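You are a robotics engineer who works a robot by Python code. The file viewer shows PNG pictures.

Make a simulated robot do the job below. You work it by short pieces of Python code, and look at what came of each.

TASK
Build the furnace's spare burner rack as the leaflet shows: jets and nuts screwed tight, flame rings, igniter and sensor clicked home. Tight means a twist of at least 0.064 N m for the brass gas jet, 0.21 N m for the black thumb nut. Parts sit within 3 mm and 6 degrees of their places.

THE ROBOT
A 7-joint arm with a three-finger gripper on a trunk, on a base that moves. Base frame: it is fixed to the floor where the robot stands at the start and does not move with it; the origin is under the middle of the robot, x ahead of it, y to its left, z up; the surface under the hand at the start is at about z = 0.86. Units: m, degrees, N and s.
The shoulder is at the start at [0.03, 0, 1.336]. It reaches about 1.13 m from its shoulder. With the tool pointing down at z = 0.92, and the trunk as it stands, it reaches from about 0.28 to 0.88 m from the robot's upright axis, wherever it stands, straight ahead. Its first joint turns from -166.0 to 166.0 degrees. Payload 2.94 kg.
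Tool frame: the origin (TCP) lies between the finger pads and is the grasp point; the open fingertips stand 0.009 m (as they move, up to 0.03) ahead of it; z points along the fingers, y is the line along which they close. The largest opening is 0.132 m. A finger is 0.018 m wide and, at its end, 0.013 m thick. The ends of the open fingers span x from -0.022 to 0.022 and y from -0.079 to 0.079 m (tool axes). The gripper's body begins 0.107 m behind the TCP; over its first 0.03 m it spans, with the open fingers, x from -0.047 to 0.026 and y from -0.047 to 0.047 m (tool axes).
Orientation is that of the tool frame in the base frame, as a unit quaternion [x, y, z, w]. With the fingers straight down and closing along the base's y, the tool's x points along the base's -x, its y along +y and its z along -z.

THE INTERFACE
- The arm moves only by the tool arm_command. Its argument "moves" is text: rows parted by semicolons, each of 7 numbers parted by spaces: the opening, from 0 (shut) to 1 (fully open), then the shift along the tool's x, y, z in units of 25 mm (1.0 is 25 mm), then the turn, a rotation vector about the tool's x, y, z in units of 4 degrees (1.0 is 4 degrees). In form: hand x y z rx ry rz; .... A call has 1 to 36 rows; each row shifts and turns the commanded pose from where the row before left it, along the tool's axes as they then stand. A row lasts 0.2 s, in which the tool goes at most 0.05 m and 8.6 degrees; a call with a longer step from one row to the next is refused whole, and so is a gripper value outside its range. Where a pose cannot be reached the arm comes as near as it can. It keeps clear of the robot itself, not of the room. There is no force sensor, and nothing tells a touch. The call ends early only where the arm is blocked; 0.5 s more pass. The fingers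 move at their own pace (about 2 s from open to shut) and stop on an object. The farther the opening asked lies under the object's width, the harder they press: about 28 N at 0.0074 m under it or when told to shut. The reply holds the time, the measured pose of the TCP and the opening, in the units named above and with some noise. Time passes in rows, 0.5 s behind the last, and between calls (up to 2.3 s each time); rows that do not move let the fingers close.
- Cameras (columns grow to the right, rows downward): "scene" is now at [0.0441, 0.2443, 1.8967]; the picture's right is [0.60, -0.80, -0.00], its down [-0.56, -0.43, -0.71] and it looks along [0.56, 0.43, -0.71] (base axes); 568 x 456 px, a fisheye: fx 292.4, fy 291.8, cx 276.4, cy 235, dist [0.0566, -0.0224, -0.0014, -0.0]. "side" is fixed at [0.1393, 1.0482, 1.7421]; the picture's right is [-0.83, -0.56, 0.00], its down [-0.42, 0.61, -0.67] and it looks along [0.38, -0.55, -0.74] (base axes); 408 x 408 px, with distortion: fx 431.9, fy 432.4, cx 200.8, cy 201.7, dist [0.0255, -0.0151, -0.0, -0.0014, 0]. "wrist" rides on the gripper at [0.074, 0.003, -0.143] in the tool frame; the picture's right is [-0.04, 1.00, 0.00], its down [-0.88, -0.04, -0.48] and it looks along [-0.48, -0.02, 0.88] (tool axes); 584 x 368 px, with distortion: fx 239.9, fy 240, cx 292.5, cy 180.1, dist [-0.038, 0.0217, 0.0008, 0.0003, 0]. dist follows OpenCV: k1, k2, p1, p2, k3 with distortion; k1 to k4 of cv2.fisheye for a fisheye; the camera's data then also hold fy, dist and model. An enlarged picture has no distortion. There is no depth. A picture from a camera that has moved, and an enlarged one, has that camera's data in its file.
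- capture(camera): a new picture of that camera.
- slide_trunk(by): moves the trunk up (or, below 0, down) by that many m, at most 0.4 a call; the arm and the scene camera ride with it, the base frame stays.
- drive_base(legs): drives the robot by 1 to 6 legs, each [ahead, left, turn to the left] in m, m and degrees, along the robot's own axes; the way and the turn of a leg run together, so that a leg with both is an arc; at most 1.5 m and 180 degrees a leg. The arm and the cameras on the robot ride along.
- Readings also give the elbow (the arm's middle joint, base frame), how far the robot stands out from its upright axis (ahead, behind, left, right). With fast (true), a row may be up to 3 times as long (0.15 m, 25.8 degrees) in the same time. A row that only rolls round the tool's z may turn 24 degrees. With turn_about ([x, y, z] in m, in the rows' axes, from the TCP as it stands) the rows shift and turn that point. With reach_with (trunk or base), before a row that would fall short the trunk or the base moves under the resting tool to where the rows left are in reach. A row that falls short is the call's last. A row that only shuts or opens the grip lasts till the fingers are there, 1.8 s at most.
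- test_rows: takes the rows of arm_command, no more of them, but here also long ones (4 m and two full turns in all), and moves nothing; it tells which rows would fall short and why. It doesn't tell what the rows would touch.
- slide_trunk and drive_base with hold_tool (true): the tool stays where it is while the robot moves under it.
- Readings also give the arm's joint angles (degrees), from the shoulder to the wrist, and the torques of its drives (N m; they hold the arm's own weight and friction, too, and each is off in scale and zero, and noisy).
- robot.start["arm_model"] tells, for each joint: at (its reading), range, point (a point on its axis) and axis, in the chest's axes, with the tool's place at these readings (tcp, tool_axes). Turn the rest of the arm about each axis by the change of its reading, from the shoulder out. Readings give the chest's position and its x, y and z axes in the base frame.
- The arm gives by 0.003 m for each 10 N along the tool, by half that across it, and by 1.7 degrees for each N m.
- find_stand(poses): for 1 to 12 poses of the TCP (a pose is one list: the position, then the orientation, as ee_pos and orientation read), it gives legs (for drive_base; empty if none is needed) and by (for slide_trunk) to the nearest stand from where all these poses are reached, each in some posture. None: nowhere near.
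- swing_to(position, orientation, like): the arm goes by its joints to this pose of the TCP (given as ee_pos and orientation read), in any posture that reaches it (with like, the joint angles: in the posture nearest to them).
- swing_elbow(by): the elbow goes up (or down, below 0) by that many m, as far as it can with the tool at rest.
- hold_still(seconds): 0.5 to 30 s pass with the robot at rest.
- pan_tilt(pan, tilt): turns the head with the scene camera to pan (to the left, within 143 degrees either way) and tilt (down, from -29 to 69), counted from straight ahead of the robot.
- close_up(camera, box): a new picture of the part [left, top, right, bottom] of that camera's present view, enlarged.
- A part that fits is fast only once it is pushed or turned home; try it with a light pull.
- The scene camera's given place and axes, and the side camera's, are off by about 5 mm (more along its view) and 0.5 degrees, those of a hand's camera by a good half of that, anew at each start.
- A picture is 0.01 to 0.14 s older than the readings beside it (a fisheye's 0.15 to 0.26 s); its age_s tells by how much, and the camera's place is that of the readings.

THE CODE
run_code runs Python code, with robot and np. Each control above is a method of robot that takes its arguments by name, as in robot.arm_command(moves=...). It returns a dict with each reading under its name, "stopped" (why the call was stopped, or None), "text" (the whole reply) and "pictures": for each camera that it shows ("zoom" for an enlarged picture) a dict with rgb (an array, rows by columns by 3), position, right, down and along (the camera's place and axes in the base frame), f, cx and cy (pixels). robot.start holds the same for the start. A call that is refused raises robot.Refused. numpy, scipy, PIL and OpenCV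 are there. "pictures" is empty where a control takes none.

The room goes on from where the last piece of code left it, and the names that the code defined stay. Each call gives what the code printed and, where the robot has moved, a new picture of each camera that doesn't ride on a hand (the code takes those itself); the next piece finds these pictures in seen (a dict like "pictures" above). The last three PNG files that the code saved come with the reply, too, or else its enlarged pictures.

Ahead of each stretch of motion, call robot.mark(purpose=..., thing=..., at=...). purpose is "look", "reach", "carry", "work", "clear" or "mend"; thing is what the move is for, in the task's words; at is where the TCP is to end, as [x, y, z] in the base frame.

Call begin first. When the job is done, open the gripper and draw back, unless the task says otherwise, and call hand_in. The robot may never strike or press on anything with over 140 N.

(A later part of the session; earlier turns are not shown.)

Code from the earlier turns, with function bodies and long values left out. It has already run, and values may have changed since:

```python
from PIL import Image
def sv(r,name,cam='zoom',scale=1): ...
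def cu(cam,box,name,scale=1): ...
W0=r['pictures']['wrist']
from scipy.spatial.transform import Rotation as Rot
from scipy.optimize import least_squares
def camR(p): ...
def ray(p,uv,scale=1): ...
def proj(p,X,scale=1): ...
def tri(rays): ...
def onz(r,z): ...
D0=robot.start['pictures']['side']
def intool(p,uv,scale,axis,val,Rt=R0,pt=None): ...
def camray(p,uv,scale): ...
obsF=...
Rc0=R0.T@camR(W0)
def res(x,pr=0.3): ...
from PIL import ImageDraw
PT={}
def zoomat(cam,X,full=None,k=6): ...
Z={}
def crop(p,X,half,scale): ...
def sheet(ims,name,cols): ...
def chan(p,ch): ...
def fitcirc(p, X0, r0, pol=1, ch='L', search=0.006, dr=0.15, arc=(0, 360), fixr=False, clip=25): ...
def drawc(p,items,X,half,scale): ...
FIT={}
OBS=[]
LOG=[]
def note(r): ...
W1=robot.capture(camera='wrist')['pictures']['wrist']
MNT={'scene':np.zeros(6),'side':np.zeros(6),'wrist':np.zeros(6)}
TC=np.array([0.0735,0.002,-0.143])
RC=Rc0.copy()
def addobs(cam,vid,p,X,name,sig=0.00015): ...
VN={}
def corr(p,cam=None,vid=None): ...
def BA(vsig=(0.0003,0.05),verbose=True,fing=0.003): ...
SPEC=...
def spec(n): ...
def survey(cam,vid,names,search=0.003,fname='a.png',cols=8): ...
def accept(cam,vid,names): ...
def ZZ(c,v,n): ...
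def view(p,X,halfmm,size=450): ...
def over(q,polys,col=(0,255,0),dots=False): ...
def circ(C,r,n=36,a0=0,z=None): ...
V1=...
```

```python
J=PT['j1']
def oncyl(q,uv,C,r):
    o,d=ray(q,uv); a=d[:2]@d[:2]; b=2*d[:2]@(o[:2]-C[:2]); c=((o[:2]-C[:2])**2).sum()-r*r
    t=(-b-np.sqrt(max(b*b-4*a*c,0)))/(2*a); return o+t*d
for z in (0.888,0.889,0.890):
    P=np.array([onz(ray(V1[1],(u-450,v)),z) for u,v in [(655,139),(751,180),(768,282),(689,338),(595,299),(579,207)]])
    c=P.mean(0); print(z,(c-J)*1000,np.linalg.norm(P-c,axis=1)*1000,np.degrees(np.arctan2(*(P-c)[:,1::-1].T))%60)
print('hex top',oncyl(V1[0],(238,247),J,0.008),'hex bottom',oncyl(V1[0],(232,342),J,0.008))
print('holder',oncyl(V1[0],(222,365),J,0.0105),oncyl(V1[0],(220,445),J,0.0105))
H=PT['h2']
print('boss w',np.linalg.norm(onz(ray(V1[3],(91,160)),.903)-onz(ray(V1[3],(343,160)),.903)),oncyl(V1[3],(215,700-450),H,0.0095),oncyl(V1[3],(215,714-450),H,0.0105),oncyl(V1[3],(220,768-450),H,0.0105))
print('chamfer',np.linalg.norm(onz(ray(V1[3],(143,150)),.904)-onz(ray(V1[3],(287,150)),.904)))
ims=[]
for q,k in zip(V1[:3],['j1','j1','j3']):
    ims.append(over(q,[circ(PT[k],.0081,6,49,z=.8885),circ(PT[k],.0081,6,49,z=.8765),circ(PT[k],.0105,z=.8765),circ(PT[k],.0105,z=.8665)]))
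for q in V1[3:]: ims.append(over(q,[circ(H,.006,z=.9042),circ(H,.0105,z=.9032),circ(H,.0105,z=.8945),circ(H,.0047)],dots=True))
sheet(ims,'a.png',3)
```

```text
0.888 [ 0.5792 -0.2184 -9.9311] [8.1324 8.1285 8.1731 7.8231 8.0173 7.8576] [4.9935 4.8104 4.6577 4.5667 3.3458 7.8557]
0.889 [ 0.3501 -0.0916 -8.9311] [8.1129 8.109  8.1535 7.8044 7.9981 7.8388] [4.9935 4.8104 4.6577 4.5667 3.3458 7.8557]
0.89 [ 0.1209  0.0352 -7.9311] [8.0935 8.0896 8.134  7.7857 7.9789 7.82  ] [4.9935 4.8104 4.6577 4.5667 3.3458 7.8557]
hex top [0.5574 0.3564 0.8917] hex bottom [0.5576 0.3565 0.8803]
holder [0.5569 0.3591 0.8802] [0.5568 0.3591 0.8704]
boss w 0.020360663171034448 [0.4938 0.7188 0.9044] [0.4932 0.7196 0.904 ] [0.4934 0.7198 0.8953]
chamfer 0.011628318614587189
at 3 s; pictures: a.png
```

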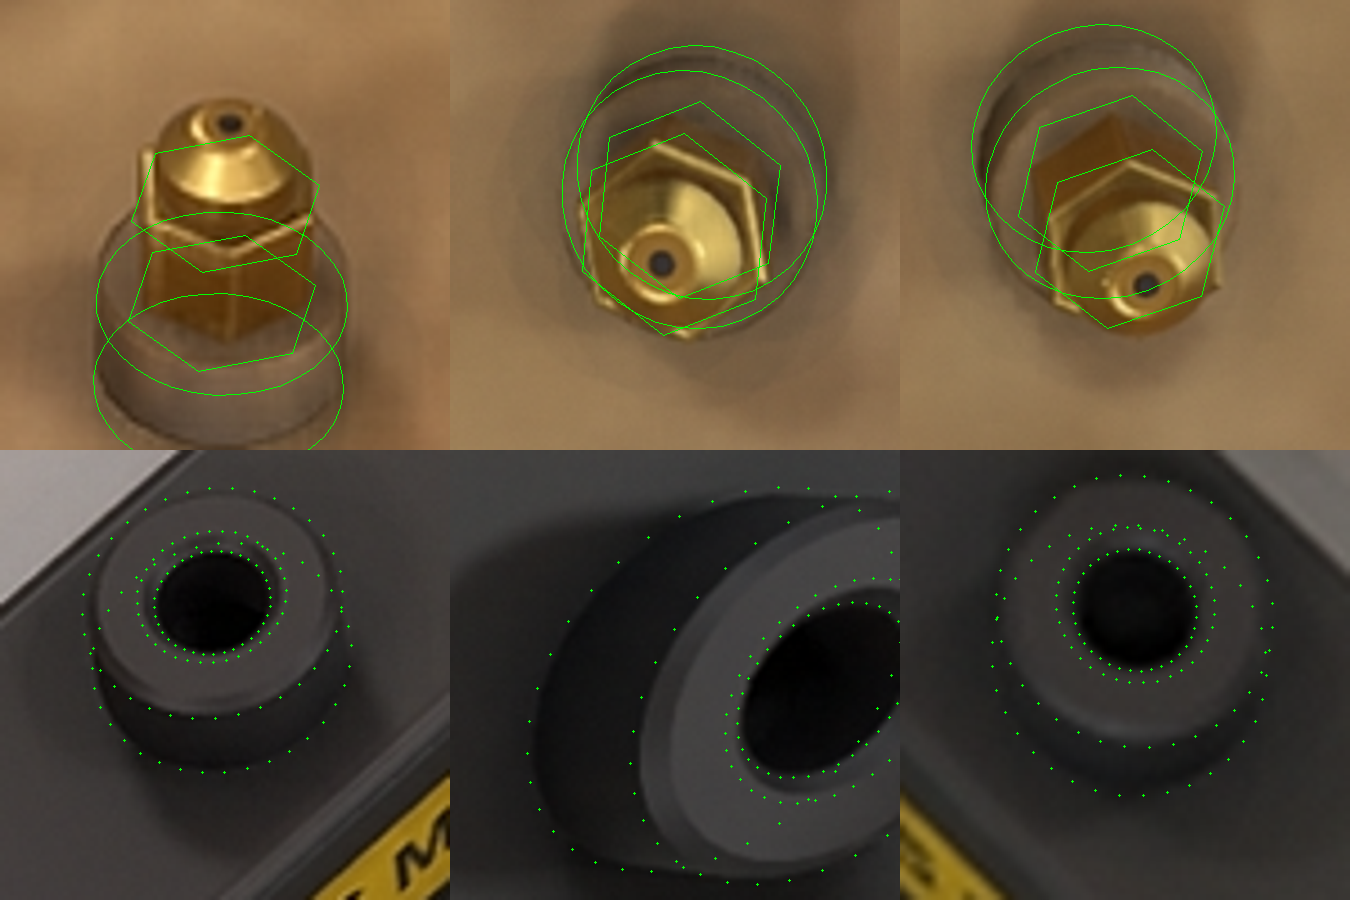

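```python
WMAX=0.132
def Ryaw(y): return Rot.from_euler('z',y,degrees=True).as_matrix()@np.diag([-1.,1,-1])
CMD={'p':np.array([0.5468,0.4005,1.1608]),'yaw':0.2,'w':0.132}
def rows_for(samples,start=None):
    c=dict(start or CMD); out=[]
    for p,y,w in samples:
        sh=Ryaw(c['yaw']).T@(np.array(p)-c['p'])/0.025; rz=-(y-c['yaw'])/4
        out.append(f"{min(1,max(0,w/WMAX)):.4f} {sh[0]:.4f} {sh[1]:.4f} {sh[2]:.4f} 0 0 {rz:.4f}")
        c={'p':np.array(p,float),'yaw':y,'w':w}
    return '; '.join(out),c
def yaw_of(R): return np.degrees(np.arctan2(-R[0,1],R[1,1]))
def report(r):
    R=Rot.from_quat(r['orientation']).as_matrix()
    dy=(yaw_of(R)-CMD['yaw']+180)%360-180
    print(f"t={r['time']} stop={r['stopped']} ee={r['ee_pos']} d_mm={((np.array(r['ee_pos'])-CMD['p'])*1000).round(1)} dyaw={dy:.2f} tilt={np.degrees(R[:2,2]).round(2)} w={r['width']} q={r['joint angles']} tq={r['joint torques']}")
def run(samples,quiet=False,**kw):
    global CMD
    r=None
    for i in range(0,len(samples),36):
        m,c=rows_for(samples[i:i+36]); r=robot.arm_command(moves=m,**kw); CMD=c
        r['cmd']=dict(c); note(r)
        if not quiet: report(r)
        if r['stopped']: print(r['text']); break
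    return r
def test(samples):
    return robot.test_rows(moves=rows_for(samples)[0])['text']
def path(pts,yaw=None,w=None,v=0.046,vend=0.012,vstart=0.015,acc=0.012,round_=0.05,yawspan=(0,1),wspan=(0,1),start=None,yr=8.4):
    """smooth path from the commanded pose through corner points pts; speeds in m per row"""
    c=start or CMD; P=[np.array(c['p'],float)]+[np.array(p,float) for p in pts]
    yaw=c['yaw'] if yaw is None else yaw; w=c['w'] if w is None else w
    D=[P[0]]
    for i in range(1,len(P)-1):
        a,b,e=P[i-1],P[i],P[i+1]; la=np.linalg.norm(b-a); lb=np.linalg.norm(e-b)
        rr=round_[i-1] if np.ndim(round_) else round_
        ra=min(rr,la*(1 if i==1 else 0.5)*0.999); rb=min(rr,lb*(1 if i==len(P)-2 else 0.5)*0.999)
        A=b+(a-b)/la*ra; B=b+(e-b)/lb*rb
        for t in np.linspace(0,1,15): D.append((1-t)**2*A+2*t*(1-t)*b+t*t*B)
    D.append(P[-1]); D=np.array(D)
    s=np.r_[0,np.cumsum(np.linalg.norm(np.diff(D,axis=0),axis=1))]; L=s[-1]
    g=np.linspace(0,L,400)
    vv=np.minimum(v,np.minimum(np.sqrt(vstart**2+2*acc*g),np.sqrt(vend**2+2*acc*(L-g))))
    T=np.r_[0,np.cumsum(np.diff(g)/(0.5*(vv[1:]+vv[:-1])))]
    n=max(1,int(np.ceil(T[-1])),int(np.ceil(abs(yaw-c['yaw'])/yr/(yawspan[1]-yawspan[0]))))
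    out=[]
    for k in range(1,n+1):
        u=k/n; sk=np.interp(u*T[-1],T,g)
        p=np.array([np.interp(sk,s,D[:,j]) for j in range(3)])
        fy=np.clip((u-yawspan[0])/(yawspan[1]-yawspan[0]),0,1)
        out.append((p,c['yaw']+(yaw-c['yaw'])*fy,w if u>wspan[0] else c['w']))
    return out
def endof(S): return {'p':S[-1][0],'yaw':S[-1][1],'w':S[-1][2]}
def wshot(name='w.png',scale=2):
    p=robot.capture(camera='wrist')['pictures']['wrist']; p['cam']='wrist'
    if name: Image.fromarray(p['rgb']).resize((584*scale,368*scale),Image.LANCZOS).save(name)
    return p
def toolpose(p):
    R=p.get('nR',camR(p))@RC.T; return np.array(p.get('npos',p['position']))-R@TC,R
tgt=np.r_[PT['j1'][:2],0.975]
S=path([[tgt[0],tgt[1],1.04],tgt],yaw=95.3,w=0.034,round_=0.06)
print(len(S),test(S))
robot.mark(purpose='reach',thing='brass gas jet',at=tgt.tolist())
r=run(S); W=wshot(); tp,tR=toolpose(W); print(tp,(tp-CMD['p'])*1000,yaw_of(tR),np.degrees(tR[:2,2]))
```

```text
12 every row is in reach
t=6.1 stop=None ee=[0.5599, 0.3476, 0.9767] d_mm=[-2.6 -2.7  1.7] dyaw=-0.19 tilt=[-0.4 -0.1] w=0.0338 q=[-9.7, 21.2, 37.1, 103.1, 0.2, 18.7, -85.5] tq=[-1.44, -33.35, -14.23, -7.81, -0.15, -0.17, 0.08]
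[0.5594 0.3448 0.9751] [-3.1048 -5.4854  0.0557] 95.01600803196852 [-0.2689 -0.1304]
at 6 s; pictures: scene, side, w.png
```

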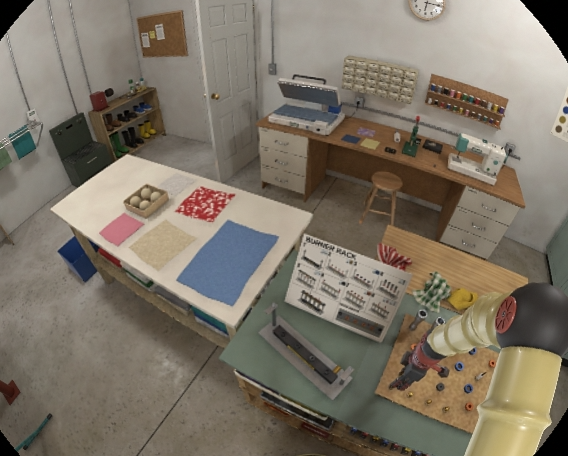

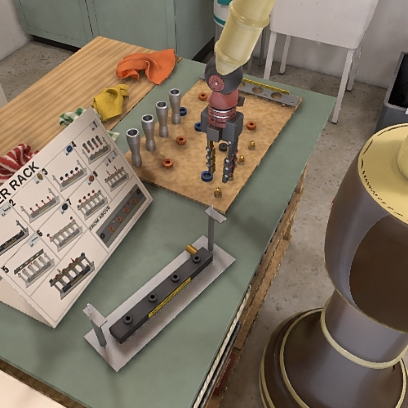

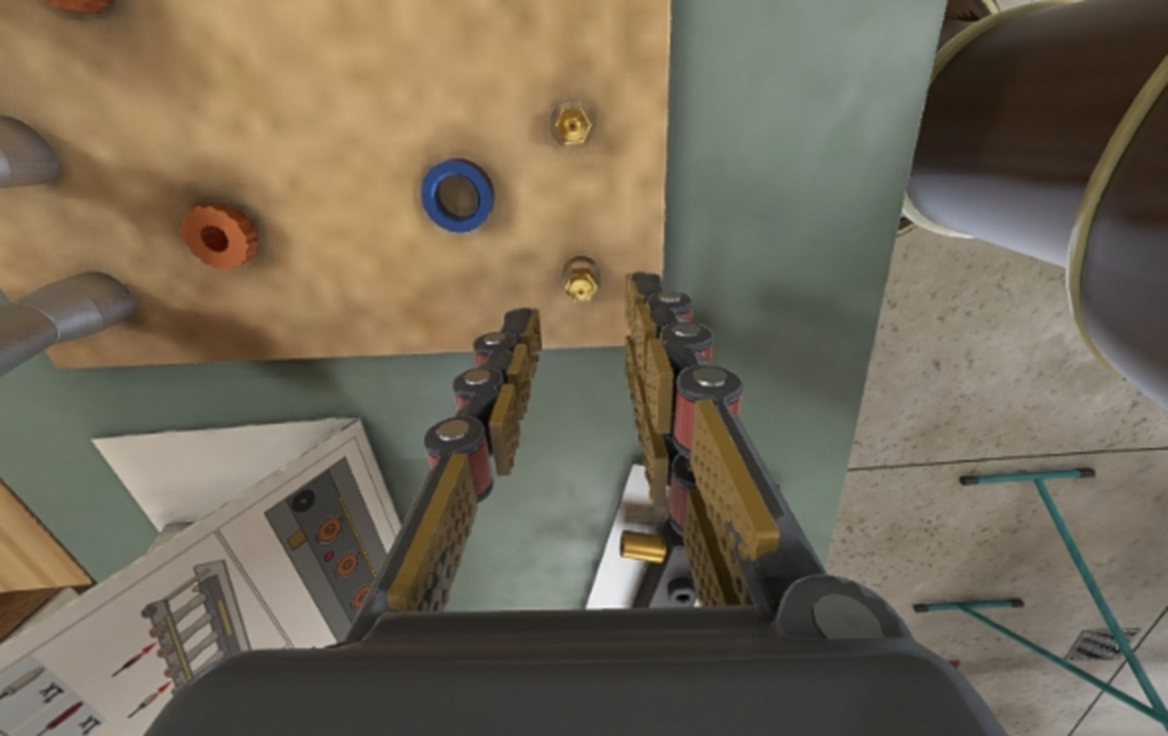

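```python
survey('wrist',2,['j1','j2','b1','o1','o2','h4'],0.005,'a.png',6)
F3=cu('wrist',[243,125,340,186],'b.png',2)
```

```text
at 6 s; pictures: a.png, b.png
```

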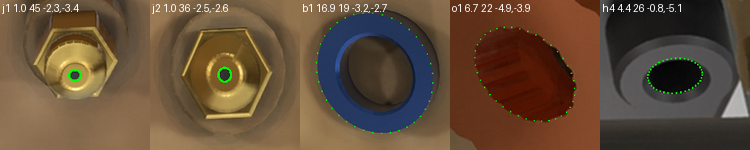

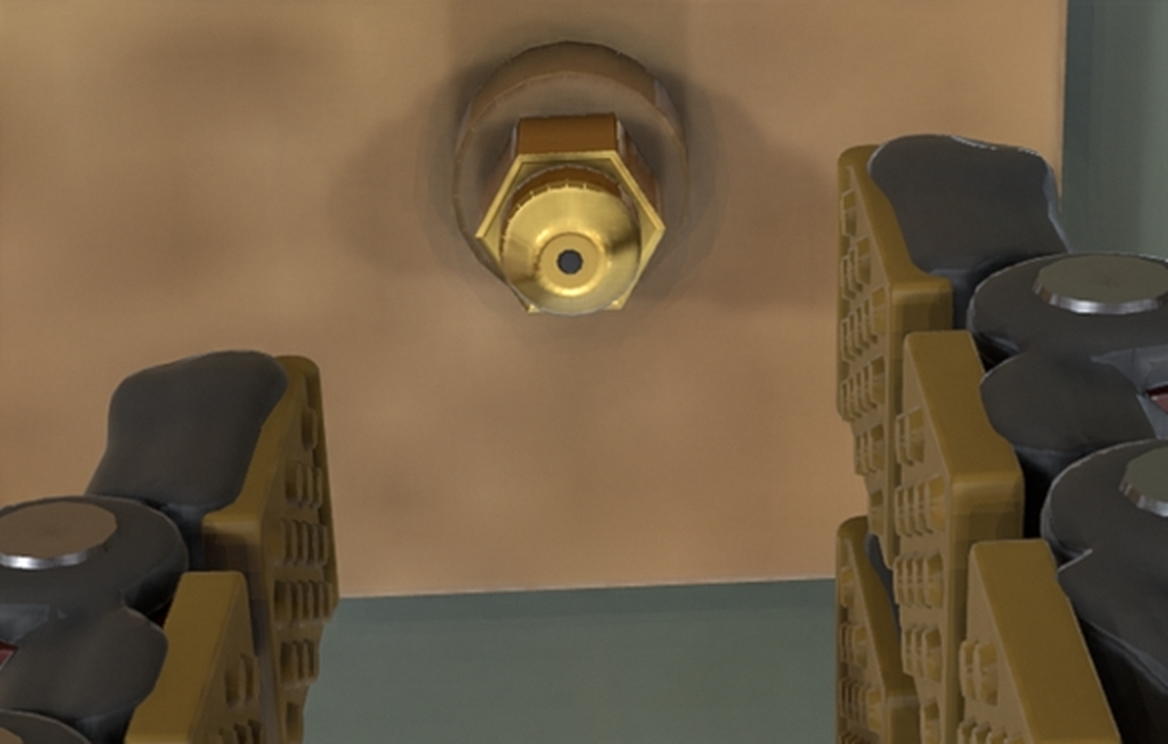

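```python
def BA(vsig=(0.001,0.1),verbose=True,fing=0.003,last=8):
    names=sorted({o[5] for o in OBS}); names=[n for n in names if sum(o[5]==n for o in OBS)>1]
    ob=[o for o in OBS if o[5] in names]
    views=[]
    for o in ob:
        if o[0]!='side' and (o[0],o[1]) not in views: views.append((o[0],o[1]))
    cams=['scene','side','wrist']
    ci=np.array([cams.index(o[0]) for o in ob]); vi=np.array([views.index((o[0],o[1])) if o[0]!='side' else len(views) for o in ob]); pi=np.array([names.index(o[5]) for o in ob])
    POS=np.array([o[2] for o in ob]);RR=np.array([o[3] for o in ob]);D=np.array([o[4] for o in ob]);SG=np.array([o[6] for o in ob])
    E1=np.cross(D,[0,1,0]);E1/=np.linalg.norm(E1,axis=1)[:,None];E2=np.cross(D,E1)
    nv=len(views)
    ms=np.array([[.005,.005,.008]+[np.radians(.5)]*3]*2+[[.004,.004,.004]+[np.radians(.35)]*3])
    vs=np.array([vsig[0]]*3+[np.radians(vsig[1])]*3)
    I=lambda l:[names.index(n) for n in l.split()]
    groups=[I('h1 h2 h3 h4'),I('j1 j2 j3 j4'),I('o1 o2 o3 o4'),I('b1 b2 b3 b4'),I('n1 n2'),I('t1 t2 t3 t4'),I('pA pB ps1 ps2')]
    def un(x): return x[:18].reshape(3,6),x[18:18+6*nv].reshape(nv,6),x[18+6*nv:].reshape(-1,3)
    def f(x):
        M,V,X=un(x); m=M[ci]+np.vstack([V,np.zeros(6)])[vi]
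        c=np.einsum('nji,nj->ni',RR,X[pi]-POS)-m[:,:3]
        c=Rot.from_rotvec(m[:,3:]).inv().apply(c)
        out=[np.c_[(c*E1).sum(1)/SG,(c*E2).sum(1)/SG].ravel(),(M/ms).ravel(),(V/vs).ravel()]
        for g in groups: out.append((X[g,2]-X[g,2].mean())/0.00015)
        out.append((np.linalg.norm(np.diff(X[groups[0]],axis=0),axis=1)-0.07)/0.0001)
        out.append((np.linalg.norm(np.diff(X[groups[1]],axis=0),axis=1)-0.075)/0.0001)
        Rw=RC@Rot.from_rotvec(M[2,3:]).as_matrix(); tw=TC+RC@M[2,:3]
        for d,Xf in obsF:
            cc=Rw.T@(np.array(Xf)-tw); out.append((cc[:2]/cc[2]-d[:2]/d[2])/fing)
        return np.concatenate(out)
    x0=np.r_[np.array([MNT[c] for c in cams]).ravel(),np.array([VN.get(v,np.zeros(6)) for v in views]).ravel(),np.array([PT[n] for n in names]).ravel()]
    s=least_squares(f,x0,loss='soft_l1',f_scale=2,x_scale=1e-3)
    M,V,X=un(s.x)
    for c,m in zip(cams,M): MNT[c]=m
    for v,m in zip(views,V): VN[v]=m
    for n,x in zip(names,X): PT[n]=x
    rr=s.fun[:2*len(ob)].reshape(-1,2)*SG[:,None]*1000
    if verbose:
        for c in cams: print(c,MNT[c][:3]*1000,np.degrees(MNT[c][3:]),'rms',np.sqrt((rr[ci==cams.index(c)]**2).mean()).round(3))
        for v in views[-last:]: print(v,VN[v][:3]*1000,np.degrees(VN[v][3:]))
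        print('wrist in tool',TC+RC@MNT['wrist'][:3],'finger res',(s.fun[-2*len(obsF):]*fing*170).round(2))
        print('big',[(o[0],o[1],o[5],r.round(2)) for o,r in zip(ob,rr) if np.abs(r).max()>3*o[6]*1000])
    return s
accept('wrist',2,'j1 j2 b1 o1 h4')
s=BA()
def mount(): return TC+RC@MNT['wrist'][:3], RC@Rot.from_rotvec(MNT['wrist'][3:]).as_matrix()
def truetool(p,vid):
    q=corr(p,'wrist',vid); t,R=mount(); Rt=camR(q)@R.T; return q['position']-Rt@t,Rt
def toolray(p,uv,scale=1):
    t,R=mount(); return t,R@camray(p,uv,scale)
def onplane(r,ax,val): o,d=r; return o+d*(val-o[ax])/d[ax]
for n,uv,x in [('A',(838,154),.022),('B',(838,412),.004),('C',(838,524),-.004),('E',(318,364),.009),('F',(339,606),-.009)]: print(n,onplane(toolray(F3,uv,2),0,x))
for vid,p,l in [(0,W0,robot.start),(1,W1,LOG[0]),(2,W,LOG[1])]:
    tp,tR=truetool(p,vid); print(vid,tp,'minus ee',(tp-l['ee_pos'])*1000,yaw_of(tR),np.degrees(tR[:2,2]))
print(CMD); 
for n in 'j1 j2 j3 j4 h1 h2 h3 h4 b1 t1 pA pB'.split(): print(n,PT[n])
```

```text
scene [3.3382 4.2992 6.834 ] [-0.119  -0.1554  0.3174] rms 0.08
side [-1.8014  0.4998 -0.1402] [ 0.099   0.0493 -0.029 ] rms 0.074
wrist [ 2.038  -4.4026 -4.8227] [ 0.2578  0.0032 -0.4487] rms 0.056
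('scene', 0) [ 0.2526  0.0666 -0.0341] [-0.0109 -0.0047  0.0102]
('wrist', 0) [-1.1297 -0.63   -0.7751] [ 0.0312 -0.0145  0.0137]
('scene', 1) [-0.1242  0.0916  0.1326] [ 0.0062 -0.0014  0.0019]
('wrist', 1) [ 0.0623 -0.5823  0.847 ] [ 0.0333 -0.0613  0.0415]
('wrist', 2) [-1.1221  1.4623 -0.2728] [-0.0501 -0.0003 -0.0939]
wrist in tool [ 0.0796  0.0043 -0.1451] finger res [-0.08 -0.2   0.07  0.06  0.17 -0.08  0.07  0.24  0.04 -0.11  0.31  0.06]
big []
A [0.022  0.0168 0.0293]
B [0.004  0.017  0.0304]
C [-0.004   0.0169  0.03  ]
E [ 0.009  -0.017   0.0295]
F [-0.009  -0.0171  0.03  ]
0 [0.4774 0.1305 1.1602] minus ee [-0.139  -1.7125 -0.9018] -0.018804990123995915 [-0.146  -0.1195]
1 [0.5463 0.3985 1.16  ] minus ee [ 0.2445 -1.6535 -0.7994] 0.1833562379235157 [-0.22  -0.178]
2 [0.5605 0.3461 0.9761] minus ee [ 0.5632 -1.4998 -0.6447] 95.09856445508707 [-0.2264 -0.0783]
{'p': array([0.5625, 0.3503, 0.975 ]), 'yaw': np.float64(95.3), 'w': 0.034}
j1 [0.5615 0.3492 0.8961]
j2 [0.5687 0.2746 0.8961]
j3 [0.5758 0.1999 0.8962]
j4 [0.583  0.1253 0.8961]
h1 [0.5096 0.7809 0.9009]
h2 [0.4989 0.7117 0.9009]
h3 [0.4883 0.6425 0.9009]
h4 [0.4777 0.5733 0.9009]
b1 [0.6245 0.3096 0.8795]
t1 [0.8303 0.375  0.982 ]
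pA [ 0.5805 -0.1441  0.8798]
pB [ 0.915  -0.1121  0.8798]
at 6 s; pictures: none, as the robot has not moved
```

```python
EE={0:np.array(robot.start['ee_pos']),1:np.array(LOG[0]['ee_pos']),2:np.array(LOG[1]['ee_pos'])}
def BA(vsig=(0.0012,0.08),verbose=True,fing=0.003,last=8,esig=0.0004):
    names=sorted({o[5] for o in OBS}); names=[n for n in names if sum(o[5]==n for o in OBS)>1]
    ob=[o for o in OBS if o[5] in names]
    views=[];vp=[]
    for o in ob:
        if o[0]!='side' and (o[0],o[1]) not in views: views.append((o[0],o[1])); vp.append(o)
    cams=['scene','side','wrist']
    ci=np.array([cams.index(o[0]) for o in ob]); vi=np.array([views.index((o[0],o[1])) if o[0]!='side' else len(views) for o in ob]); pi=np.array([names.index(o[5]) for o in ob])
    POS=np.array([o[2] for o in ob]);RR=np.array([o[3] for o in ob]);D=np.array([o[4] for o in ob]);SG=np.array([o[6] for o in ob])
    E1=np.cross(D,[0,1,0]);E1/=np.linalg.norm(E1,axis=1)[:,None];E2=np.cross(D,E1)
    nv=len(views)
    wv=[i for i,v in enumerate(views) if v[0]=='wrist' and v[1] in EE]
    WP=np.array([vp[i][2] for i in wv]);WR=np.array([vp[i][3] for i in wv]);WE=np.array([EE[views[i][1]] for i in wv])
    ms=np.array([[.005,.005,.008]+[np.radians(.5)]*3]*2+[[.004,.004,.004]+[np.radians(.35)]*3])
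    vs=np.array([vsig[0]]*3+[np.radians(vsig[1])]*3)
    I=lambda l:[names.index(n) for n in l.split()]
    groups=[I('h1 h2 h3 h4'),I('j1 j2 j3 j4'),I('o1 o2 o3 o4'),I('b1 b2 b3 b4'),I('n1 n2'),I('t1 t2 t3 t4'),I('pA pB ps1 ps2')]
    def un(x): return x[:18].reshape(3,6),x[18:18+6*nv].reshape(nv,6),x[18+6*nv:].reshape(-1,3)
    def tcps(M,V):
        Rw=RC@Rot.from_rotvec(M[2,3:]).as_matrix(); tw=TC+RC@M[2,:3]
        m=M[2]+V[wv]; Rcam=WR@Rot.from_rotvec(m[:,3:]).as_matrix()
        return WP+np.einsum('nij,nj->ni',WR,m[:,:3])-Rcam@(Rw.T@tw),Rw,tw
    def f(x):
        M,V,X=un(x); m=M[ci]+np.vstack([V,np.zeros(6)])[vi]
        c=np.einsum('nji,nj->ni',RR,X[pi]-POS)-m[:,:3]
        c=Rot.from_rotvec(m[:,3:]).inv().apply(c)
        out=[np.c_[(c*E1).sum(1)/SG,(c*E2).sum(1)/SG].ravel(),(M/ms).ravel(),(V/vs).ravel()]
        for g in groups: out.append((X[g,2]-X[g,2].mean())/0.00015)
        out.append((np.linalg.norm(np.diff(X[groups[0]],axis=0),axis=1)-0.07)/0.0001)
        out.append((np.linalg.norm(np.diff(X[groups[1]],axis=0),axis=1)-0.075)/0.0001)
        T,Rw,tw=tcps(M,V); out.append(((T-WE)/esig).ravel())
        for d,Xf in obsF:
            cc=Rw.T@(np.array(Xf)-tw); out.append((cc[:2]/cc[2]-d[:2]/d[2])/fing)
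        return np.concatenate(out)
    x0=np.r_[np.array([MNT[c] for c in cams]).ravel(),np.array([VN.get(v,np.zeros(6)) for v in views]).ravel(),np.array([PT[n] for n in names]).ravel()]
    s=least_squares(f,x0,loss='soft_l1',f_scale=2,x_scale=1e-3)
    M,V,X=un(s.x)
    for c,m in zip(cams,M): MNT[c]=m
    for v,m in zip(views,V): VN[v]=m
    for n,x in zip(names,X): PT[n]=x
    rr=s.fun[:2*len(ob)].reshape(-1,2)*SG[:,None]*1000
    if verbose:
        T=tcps(M,V)[0]
        for c in cams: print(c,MNT[c][:3]*1000,np.degrees(MNT[c][3:]),'rms',np.sqrt((rr[ci==cams.index(c)]**2).mean()).round(3))
        for i,v in list(enumerate(views))[-last:]: print(v,(VN[v][:3]*1000).round(2),np.degrees(VN[v][3:]).round(3),((T-WE)[wv.index(i)]*1000).round(2) if i in wv else '')
        print('wrist in tool',TC+RC@MNT['wrist'][:3],'finger res',(s.fun[-2*len(obsF):]*fing*170).round(2))
        print('big',[(o[0],o[1],o[5],r.round(2)) for o,r in zip(ob,rr) if np.abs(r).max()>3*o[6]*1000])
    return s
s=BA()
tp,tR=truetool(W,2); print(tp,yaw_of(tR),np.degrees(tR[:2,2]))
for n in 'j1 j2 j3 j4 h1 h2 h3 h4 b1 t1 pA pB'.split(): print(n,PT[n])
print('jet in tool',tR.T@(PT['j1']-tp))
P=np.array([onz(ray(corr(F3,'wrist',2),uv,2),PT['j1'][2]-0.007) for uv in [(517,154),(618,150),(665,228),(625,309),(526,312),(475,235)]])
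c=P.mean(0); print((c-PT['j1'])*1000,np.linalg.norm(P-c,axis=1)*1000,np.degrees(np.arctan2(*(P-c)[:,1::-1].T))%60)
```

```text
scene [2.2602 3.3239 6.6657] [-0.13   -0.1863  0.2815] rms 0.08
side [-1.7406  1.0193 -1.604 ] [ 0.1018  0.0201 -0.0705] rms 0.074
wrist [ 2.0022 -4.346  -4.9352] [ 0.2755 -0.0057 -0.4933] rms 0.058
('scene', 0) [ 0.33  0.05 -0.  ] [-0.008 -0.004  0.007] 
('wrist', 0) [ 0.28 -0.32 -1.51] [0.025 0.009 0.01 ] [-0.13 -0.24 -0.1 ]
('scene', 1) [-0.2   0.14  0.14] [ 0.004 -0.001 -0.   ] 
('wrist', 1) [ 1.48 -0.57  0.09] [ 0.018 -0.035  0.038] [-0.01 -0.15 -0.11]
('wrist', 2) [-0.87  3.15 -0.16] [-0.047  0.019 -0.089] [0.19 0.02 0.05]
wrist in tool [ 0.0796  0.0043 -0.1453] finger res [-0.04 -0.14  0.1   0.11  0.19 -0.03  0.09  0.28  0.16 -0.16  0.41  0.01]
big []
[0.5601 0.3476 0.9768] 95.10380891421164 [-0.2456 -0.0821]
j1 [0.5612 0.3507 0.8969]
j2 [0.5684 0.2761 0.897 ]
j3 [0.5757 0.2014 0.8971]
j4 [0.5829 0.1268 0.8969]
h1 [0.509  0.7822 0.9017]
h2 [0.4983 0.713  0.9017]
h3 [0.4878 0.6438 0.9017]
h4 [0.4772 0.5746 0.9017]
b1 [0.6242 0.3111 0.8804]
t1 [0.83   0.3767 0.9829]
pA [ 0.5807 -0.1427  0.8807]
pB [ 0.9151 -0.1103  0.8807]
jet in tool [-0.003  -0.0018  0.0798]
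[-0.0936 -0.0944 -7.    ] [8.1771 8.1977 7.9586 8.3145 8.1807 8.1342] [6.2477 4.1969 5.5851 6.6186 4.6046 4.837 ]
at 6 s; pictures: none, as the robot has not moved
```

```python
CMD['p']=tp.copy(); CMD['yaw']=95.1
TIP=0.030
g=np.r_[PT['j1'][:2],PT['j1'][2]-0.018+0.002+TIP]-0.00115*Ryaw(95.4)[:,1]
S=path([[g[0],g[1],g[2]+0.03],g],yaw=95.4,w=0.034,vend=0.006,vstart=0.012,acc=0.008,round_=0.02)
S+=[(g,95.4,0.0)]
robot.mark(purpose='reach',thing='brass gas jet',at=g.tolist())
r=run(S)
W=wshot(None); F=cu('wrist',[243,135,340,196],'b.png',2)
p=zoomat('side',g-[0,0,0.02]); Image.fromarray(p['rgb']).resize((816,816),Image.LANCZOS).save('a.png')
```

```text
t=8.3 stop=None ee=[0.5631, 0.3513, 0.9119] d_mm=[0.7 0.5 1. ] dyaw=0.28 tilt=[ 0.02 -0.32] w=0.0134 q=[-10.2, 28.6, 39.8, 98.3, -1.1, 13.0, -84.2] tq=[-1.23, -35.74, -14.47, -6.52, -0.09, -0.14, 0.05]
at 8 s; pictures: scene, side, b.png, a.png
```

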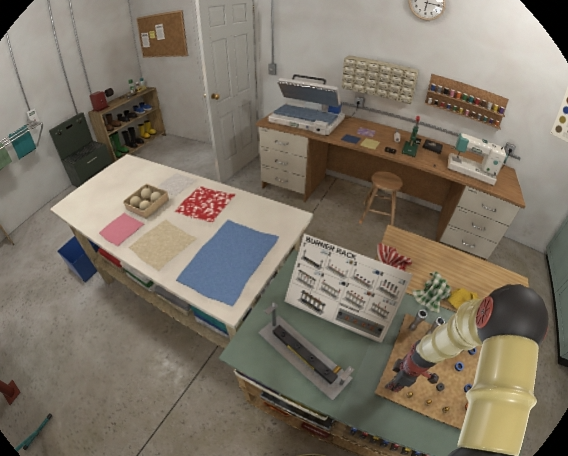

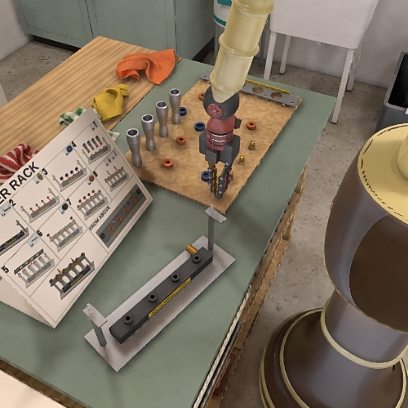

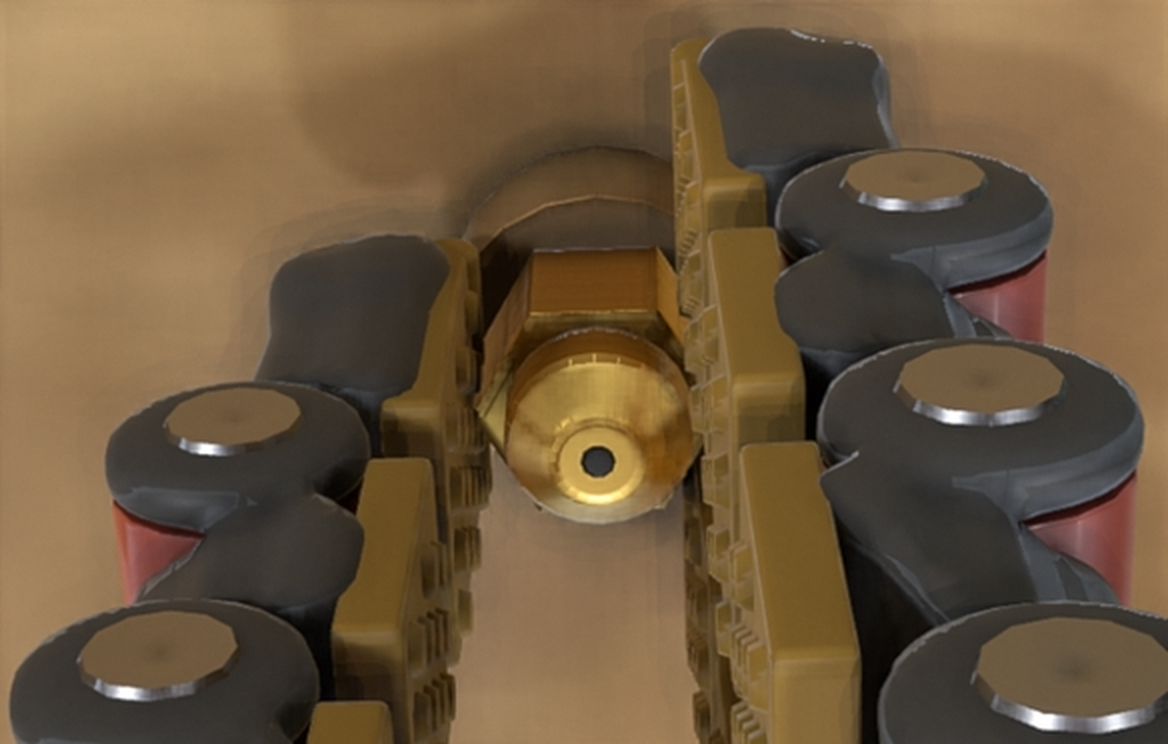

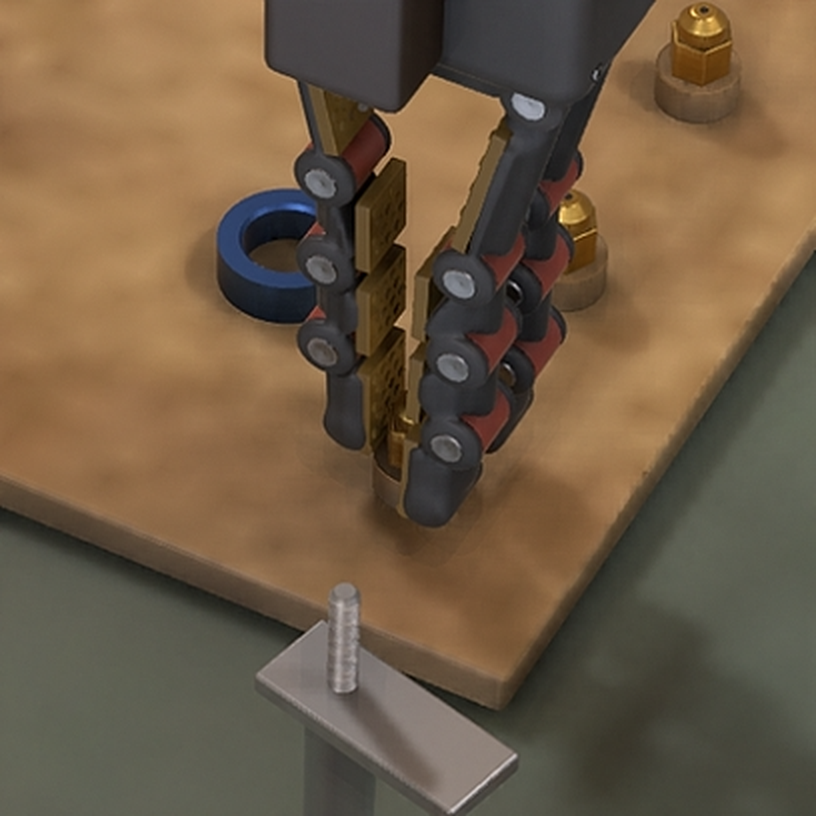

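```python
def toolcam(p):
    t,R=mount(); q=dict(p); q.update(position=t,right=R[:,0],down=R[:,1],along=R[:,2]); return q
q=toolcam(F)
zj=r['ee_pos'][2]-PT['j1'][2]
C,rr,sc=fitcirc(q,[0,0.00115,zj],0.00103,1,'r',search=0.002); print('jet orifice in tool',C*1000,rr,sc)
for uv in [(650,357),(1073,293)]: print('leaflet foot',onz(ray(corr(W1,'wrist',1),uv,2),0.86))
a=PT['j1']; h=PT['h3']
hov=np.r_[h[:2],0.967]-0.00115*Ryaw(207)[:,1]
S=path([[CMD['p'][0],CMD['p'][1],0.96],[0.555,0.40,1.105],[hov[0]+.005,hov[1]-0.02,1.105],[hov[0],hov[1],1.02],hov],yaw=207,w=0.0,vstart=0.008,round_=[0.03,0.06,0.07,0.04],yawspan=(0.12,1))
print(len(S),test(S))
for s_ in S: print(s_[0],round(s_[1],1))
```

```text
jet orifice in tool [-0.2393  0.8454 14.9634] 0.0010682384163761397 50.606785025847074
leaflet foot [0.7021 0.4615 0.86  ]
leaflet foot [0.6427 0.8771 0.86  ]
16 every row is in reach
[0.5624 0.3508 0.9228] 95.4
[0.5623 0.3513 0.9441] 96.0
[0.5615 0.3563 0.9744] 104.0
[0.5597 0.3684 1.0118] 111.9
[0.5578 0.3816 1.0504] 119.8
[0.5534 0.4026 1.0847] 127.7
[0.5445 0.4374 1.1029] 135.7
[0.5336 0.4767 1.105 ] 143.6
[0.5226 0.5161 1.105 ] 151.5
[0.5116 0.5554 1.105 ] 159.4
[0.5008 0.5944 1.1007] 167.4
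[0.4917 0.6273 1.0796] 175.3
[0.4886 0.6394 1.0413] 183.2
[0.4875 0.6438 1.0072] 191.1
[0.4872 0.6448 0.9824] 199.1
[0.4872 0.6449 0.967 ] 207.0
at 8 s; pictures: scene, side
```

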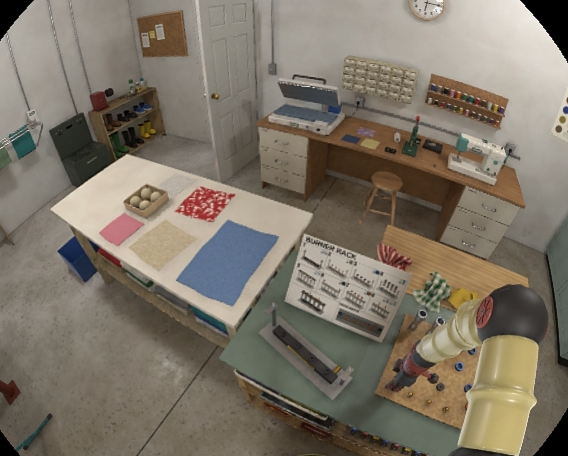

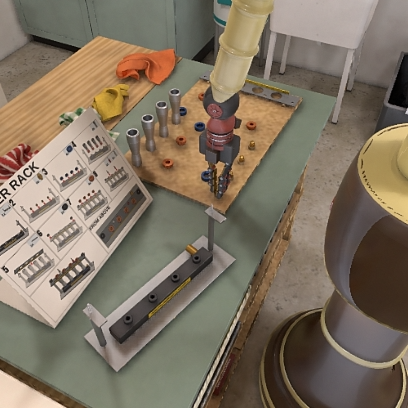

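```python
robot.mark(purpose='carry',thing='brass gas jet',at=hov.tolist())
r=run(S)
W=wshot(); EE[3]=np.array(r['ee_pos']); F=cu('wrist',[243,125,340,186],'b.png',2)
p=zoomat('side',hov-[0,0,0.045]); p=corr(p); SDp=p; Image.fromarray(p['rgb']).resize((816,816),Image.LANCZOS).save('a.png')
```

```text
t=12.0 stop=None ee=[0.487, 0.6457, 0.9687] d_mm=[-0.2  0.8  1.7] dyaw=0.18 tilt=[-0.06 -0.25] w=0.0134 q=[-44.3, 28.5, 34.3, 92.4, -0.5, 24.6, -162.3] tq=[-0.64, -39.81, -16.17, -9.12, -0.12, -0.28, -0.05]
at 12 s; pictures: scene, side, w.png, b.png, a.png
```

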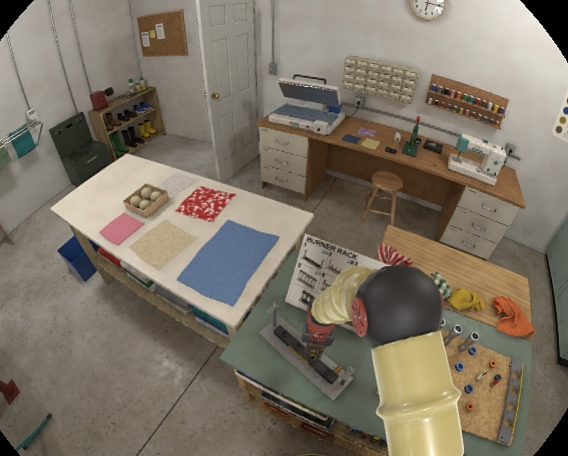

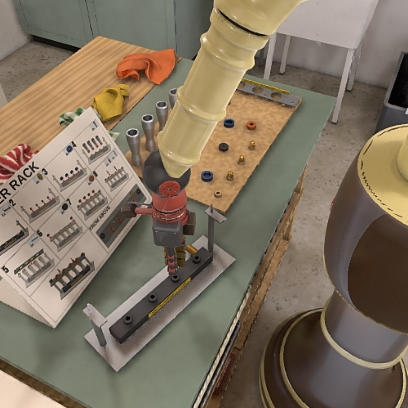

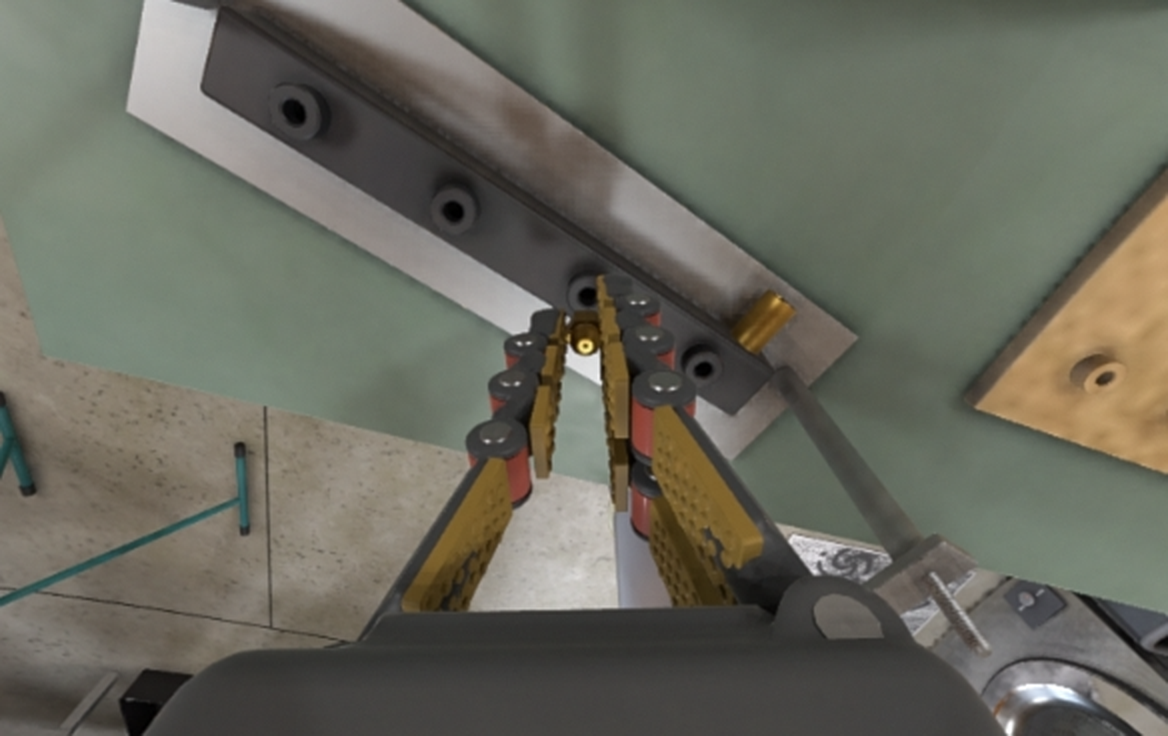

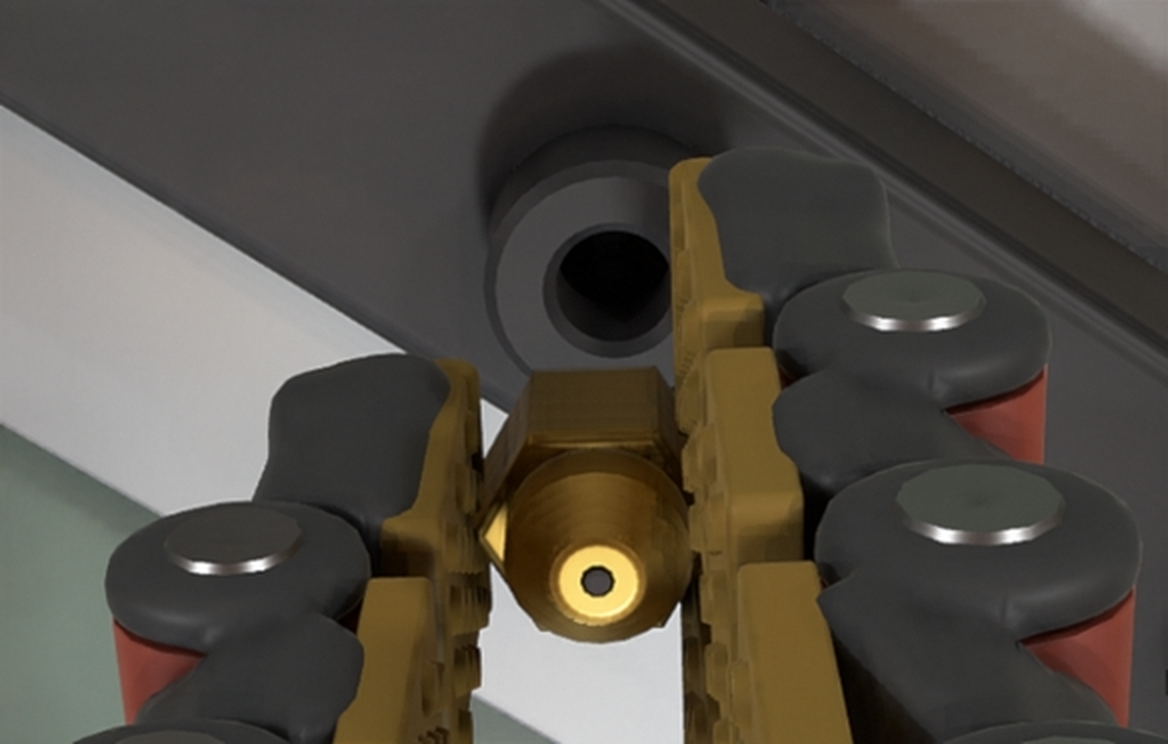

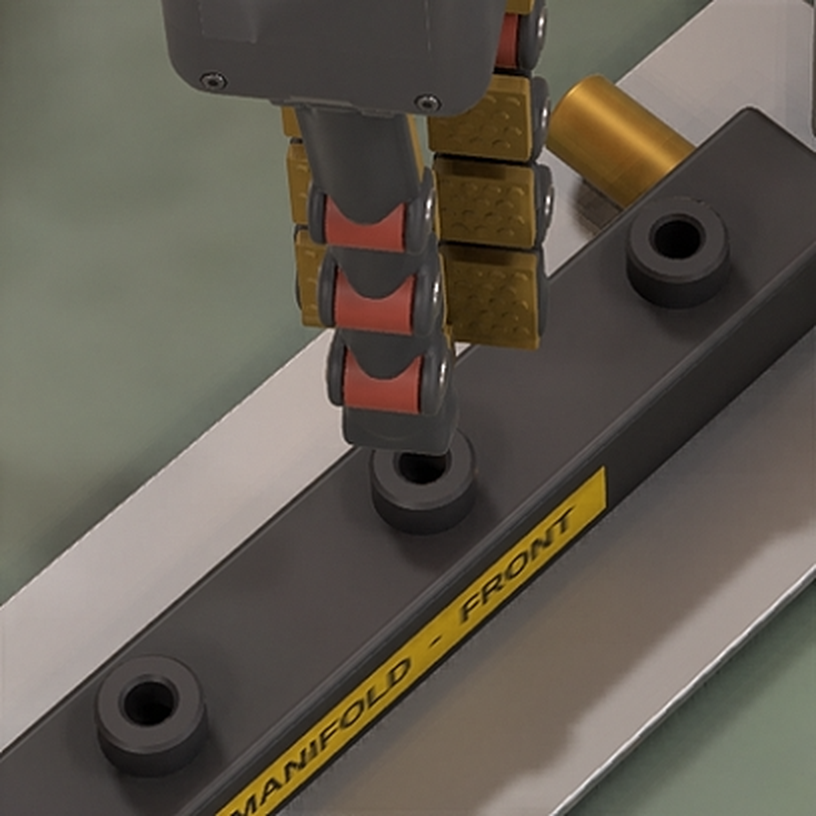

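```python
VN[('wrist',3)]=np.zeros(6)
survey('wrist',3,['h1','h2','h3','h4','j2','s2'],0.004,'a.png',6)
ims=[drawc(Z[('wrist',3,n)],[FIT[('wrist',3,n)][:2]],FIT[('wrist',3,n)][0],75,3) for n in ['h1','h2','h3','h4']]
sheet(ims,'b.png',2)
```

```text
at 12 s; pictures: a.png, b.png
```

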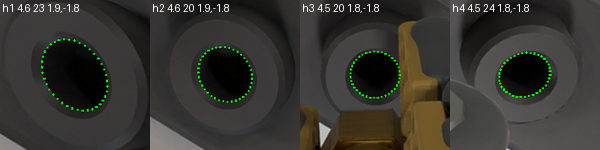

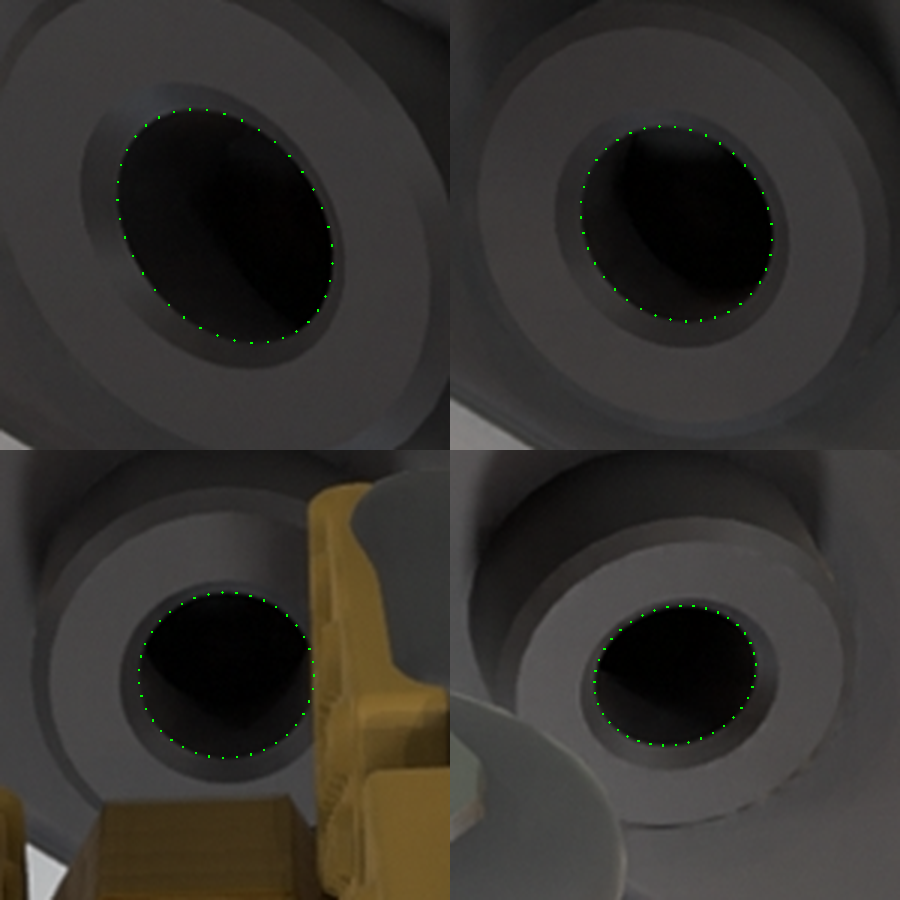

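```python
for n in 'h1 h2 h3 h4'.split(): addobs('wrist',3,Z[('wrist',3,n)],FIT[('wrist',3,n)][0],n,0.0001)
s=BA()
tp,tR=truetool(W,3); print(tp,yaw_of(tR),np.degrees(tR[:2,2]))
for n in 'j1 j2 h1 h2 h3 h4'.split(): print(n,PT[n])
q=toolcam(F); C,rr,sc=fitcirc(q,[0,0.00115,0.015],0.00103,1,'r',search=0.002); print('jet orifice in tool',C*1000,rr,sc)
for uv in [(532,370),(658,367)]: print('hex bottom corner',onplane(toolray(F,uv,2),0,0.0068)*1000)
for uv in [(526,445),(655,441)]: print('hex top corner',onplane(toolray(F,uv,2),0,0.0068)*1000)
print('hole in tool',tR.T@(PT['h3']-tp)*1000)
print('jet tip world - hole',(tp+tR@np.r_[C[:2],0.042]-PT['h3'])*1000)
```

```text
scene [2.7432 3.3617 6.6843] [-0.1075 -0.1851  0.3233] rms 0.079
side [-2.1813  0.3793 -1.2791] [ 0.0863  0.0384 -0.0353] rms 0.074
wrist [ 1.9361 -4.3852 -4.8969] [ 0.2588  0.0001 -0.4638] rms 0.058
('scene', 0) [0.3  0.09 0.07] [-0.009 -0.006  0.008] 
('wrist', 0) [ 0.31 -0.31 -1.55] [0.032 0.014 0.021] [-0.16 -0.18 -0.08]
('scene', 1) [-0.15  0.09  0.07] [ 0.006  0.002 -0.   ] 
('wrist', 1) [ 1.41 -0.35 -0.07] [ 0.03  -0.037  0.052] [ 0.08 -0.22  0.12]
('wrist', 2) [-0.86  3.18 -0.4 ] [-0.065  0.004 -0.092] [ 0.23 -0.02  0.31]
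('wrist', 3) [-2.12  0.82 -0.28] [-0.017 -0.013 -0.015] [ 0.01 -0.06 -0.95]
wrist in tool [ 0.0796  0.0042 -0.1452] finger res [ 0.01 -0.19  0.16  0.07  0.25 -0.08  0.15  0.24  0.18 -0.14  0.44  0.03]
big []
[0.487  0.6456 0.9678] -152.85785291031195 [ 0.0597 -0.1587]
j1 [0.5613 0.3507 0.8973]
j2 [0.5685 0.2761 0.8973]
h1 [0.5094 0.7821 0.9023]
h2 [0.4987 0.7129 0.9023]
h3 [0.488  0.6437 0.9023]
h4 [0.4774 0.5745 0.9023]
jet orifice in tool [-0.2504  0.8115 15.    ] 0.0010690836443155854 60.88451320888617
hex bottom corner [ 6.8    -3.3119 32.5684]
hex bottom corner [ 6.8     5.0562 32.3634]
hex top corner [ 6.8    -3.4077 20.2739]
hex top corner [ 6.8     4.6773 20.2413]
hole in tool [ 0.046   1.9834 65.4979]
jet tip world - hole [-0.8228  0.9728 23.4944]
at 12 s; pictures: none, as the robot has not moved
```

```python
CMD['p']=tp.copy(); CMD['yaw']=207.15
JT=np.array([-0.00025,0.0008,0])
def tcp_for(axis_xy,z,yaw,off): return np.r_[axis_xy[:2],z]-Ryaw(yaw)@np.r_[off[:2],0]
g=tcp_for(PT['h3'],0.9395,207.15,JT)
S=path([[g[0],g[1],0.953],g],vend=0.002,vstart=0.006,acc=0.003,v=0.01,round_=0.006)
print([s_[0].round(4) for s_ in S])
robot.mark(purpose='carry',thing='brass gas jet',at=g.tolist())
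r=run(S)
def look(vid=None,X=None,box=[243,125,340,186]):
    global W,F,SDp
    W=wshot(None); F=cu('wrist',box,'b.png',2)
    if X is not None:
        SDp=corr(zoomat('side',X,corr(D0,'side'))); Image.fromarray(SDp['rgb']).resize((816,816),Image.LANCZOS).save('a.png')
look(X=PT['h3'])
q=toolcam(F); C,rr,sc=fitcirc(q,[0,0.00115,0.015],0.00103,1,'r',search=0.002); print('jet orifice in tool',C*1000,rr,sc)
```

```text
[array([0.4874, 0.6452, 0.9617]), array([0.4878, 0.6447, 0.9539]), array([0.4879, 0.6445, 0.947 ]), array([0.4879, 0.6445, 0.9422]), array([0.4879, 0.6445, 0.9395])]
t=13.2 stop=None ee=[0.4878, 0.6446, 0.9396] d_mm=[-0.1  0.1  0.1] dyaw=-0.08 tilt=[ 0.05 -0.22] w=0.0134 q=[-44.0, 31.4, 35.3, 90.8, -0.3, 22.2, -162.6] tq=[0.42, -38.71, -14.82, -7.67, -0.26, 0.02, 0.1]
jet orifice in tool [-0.1935  0.8343 15.    ] 0.0010759626022293718 56.87858977216371
at 13 s; pictures: scene, side, b.png, a.png
```

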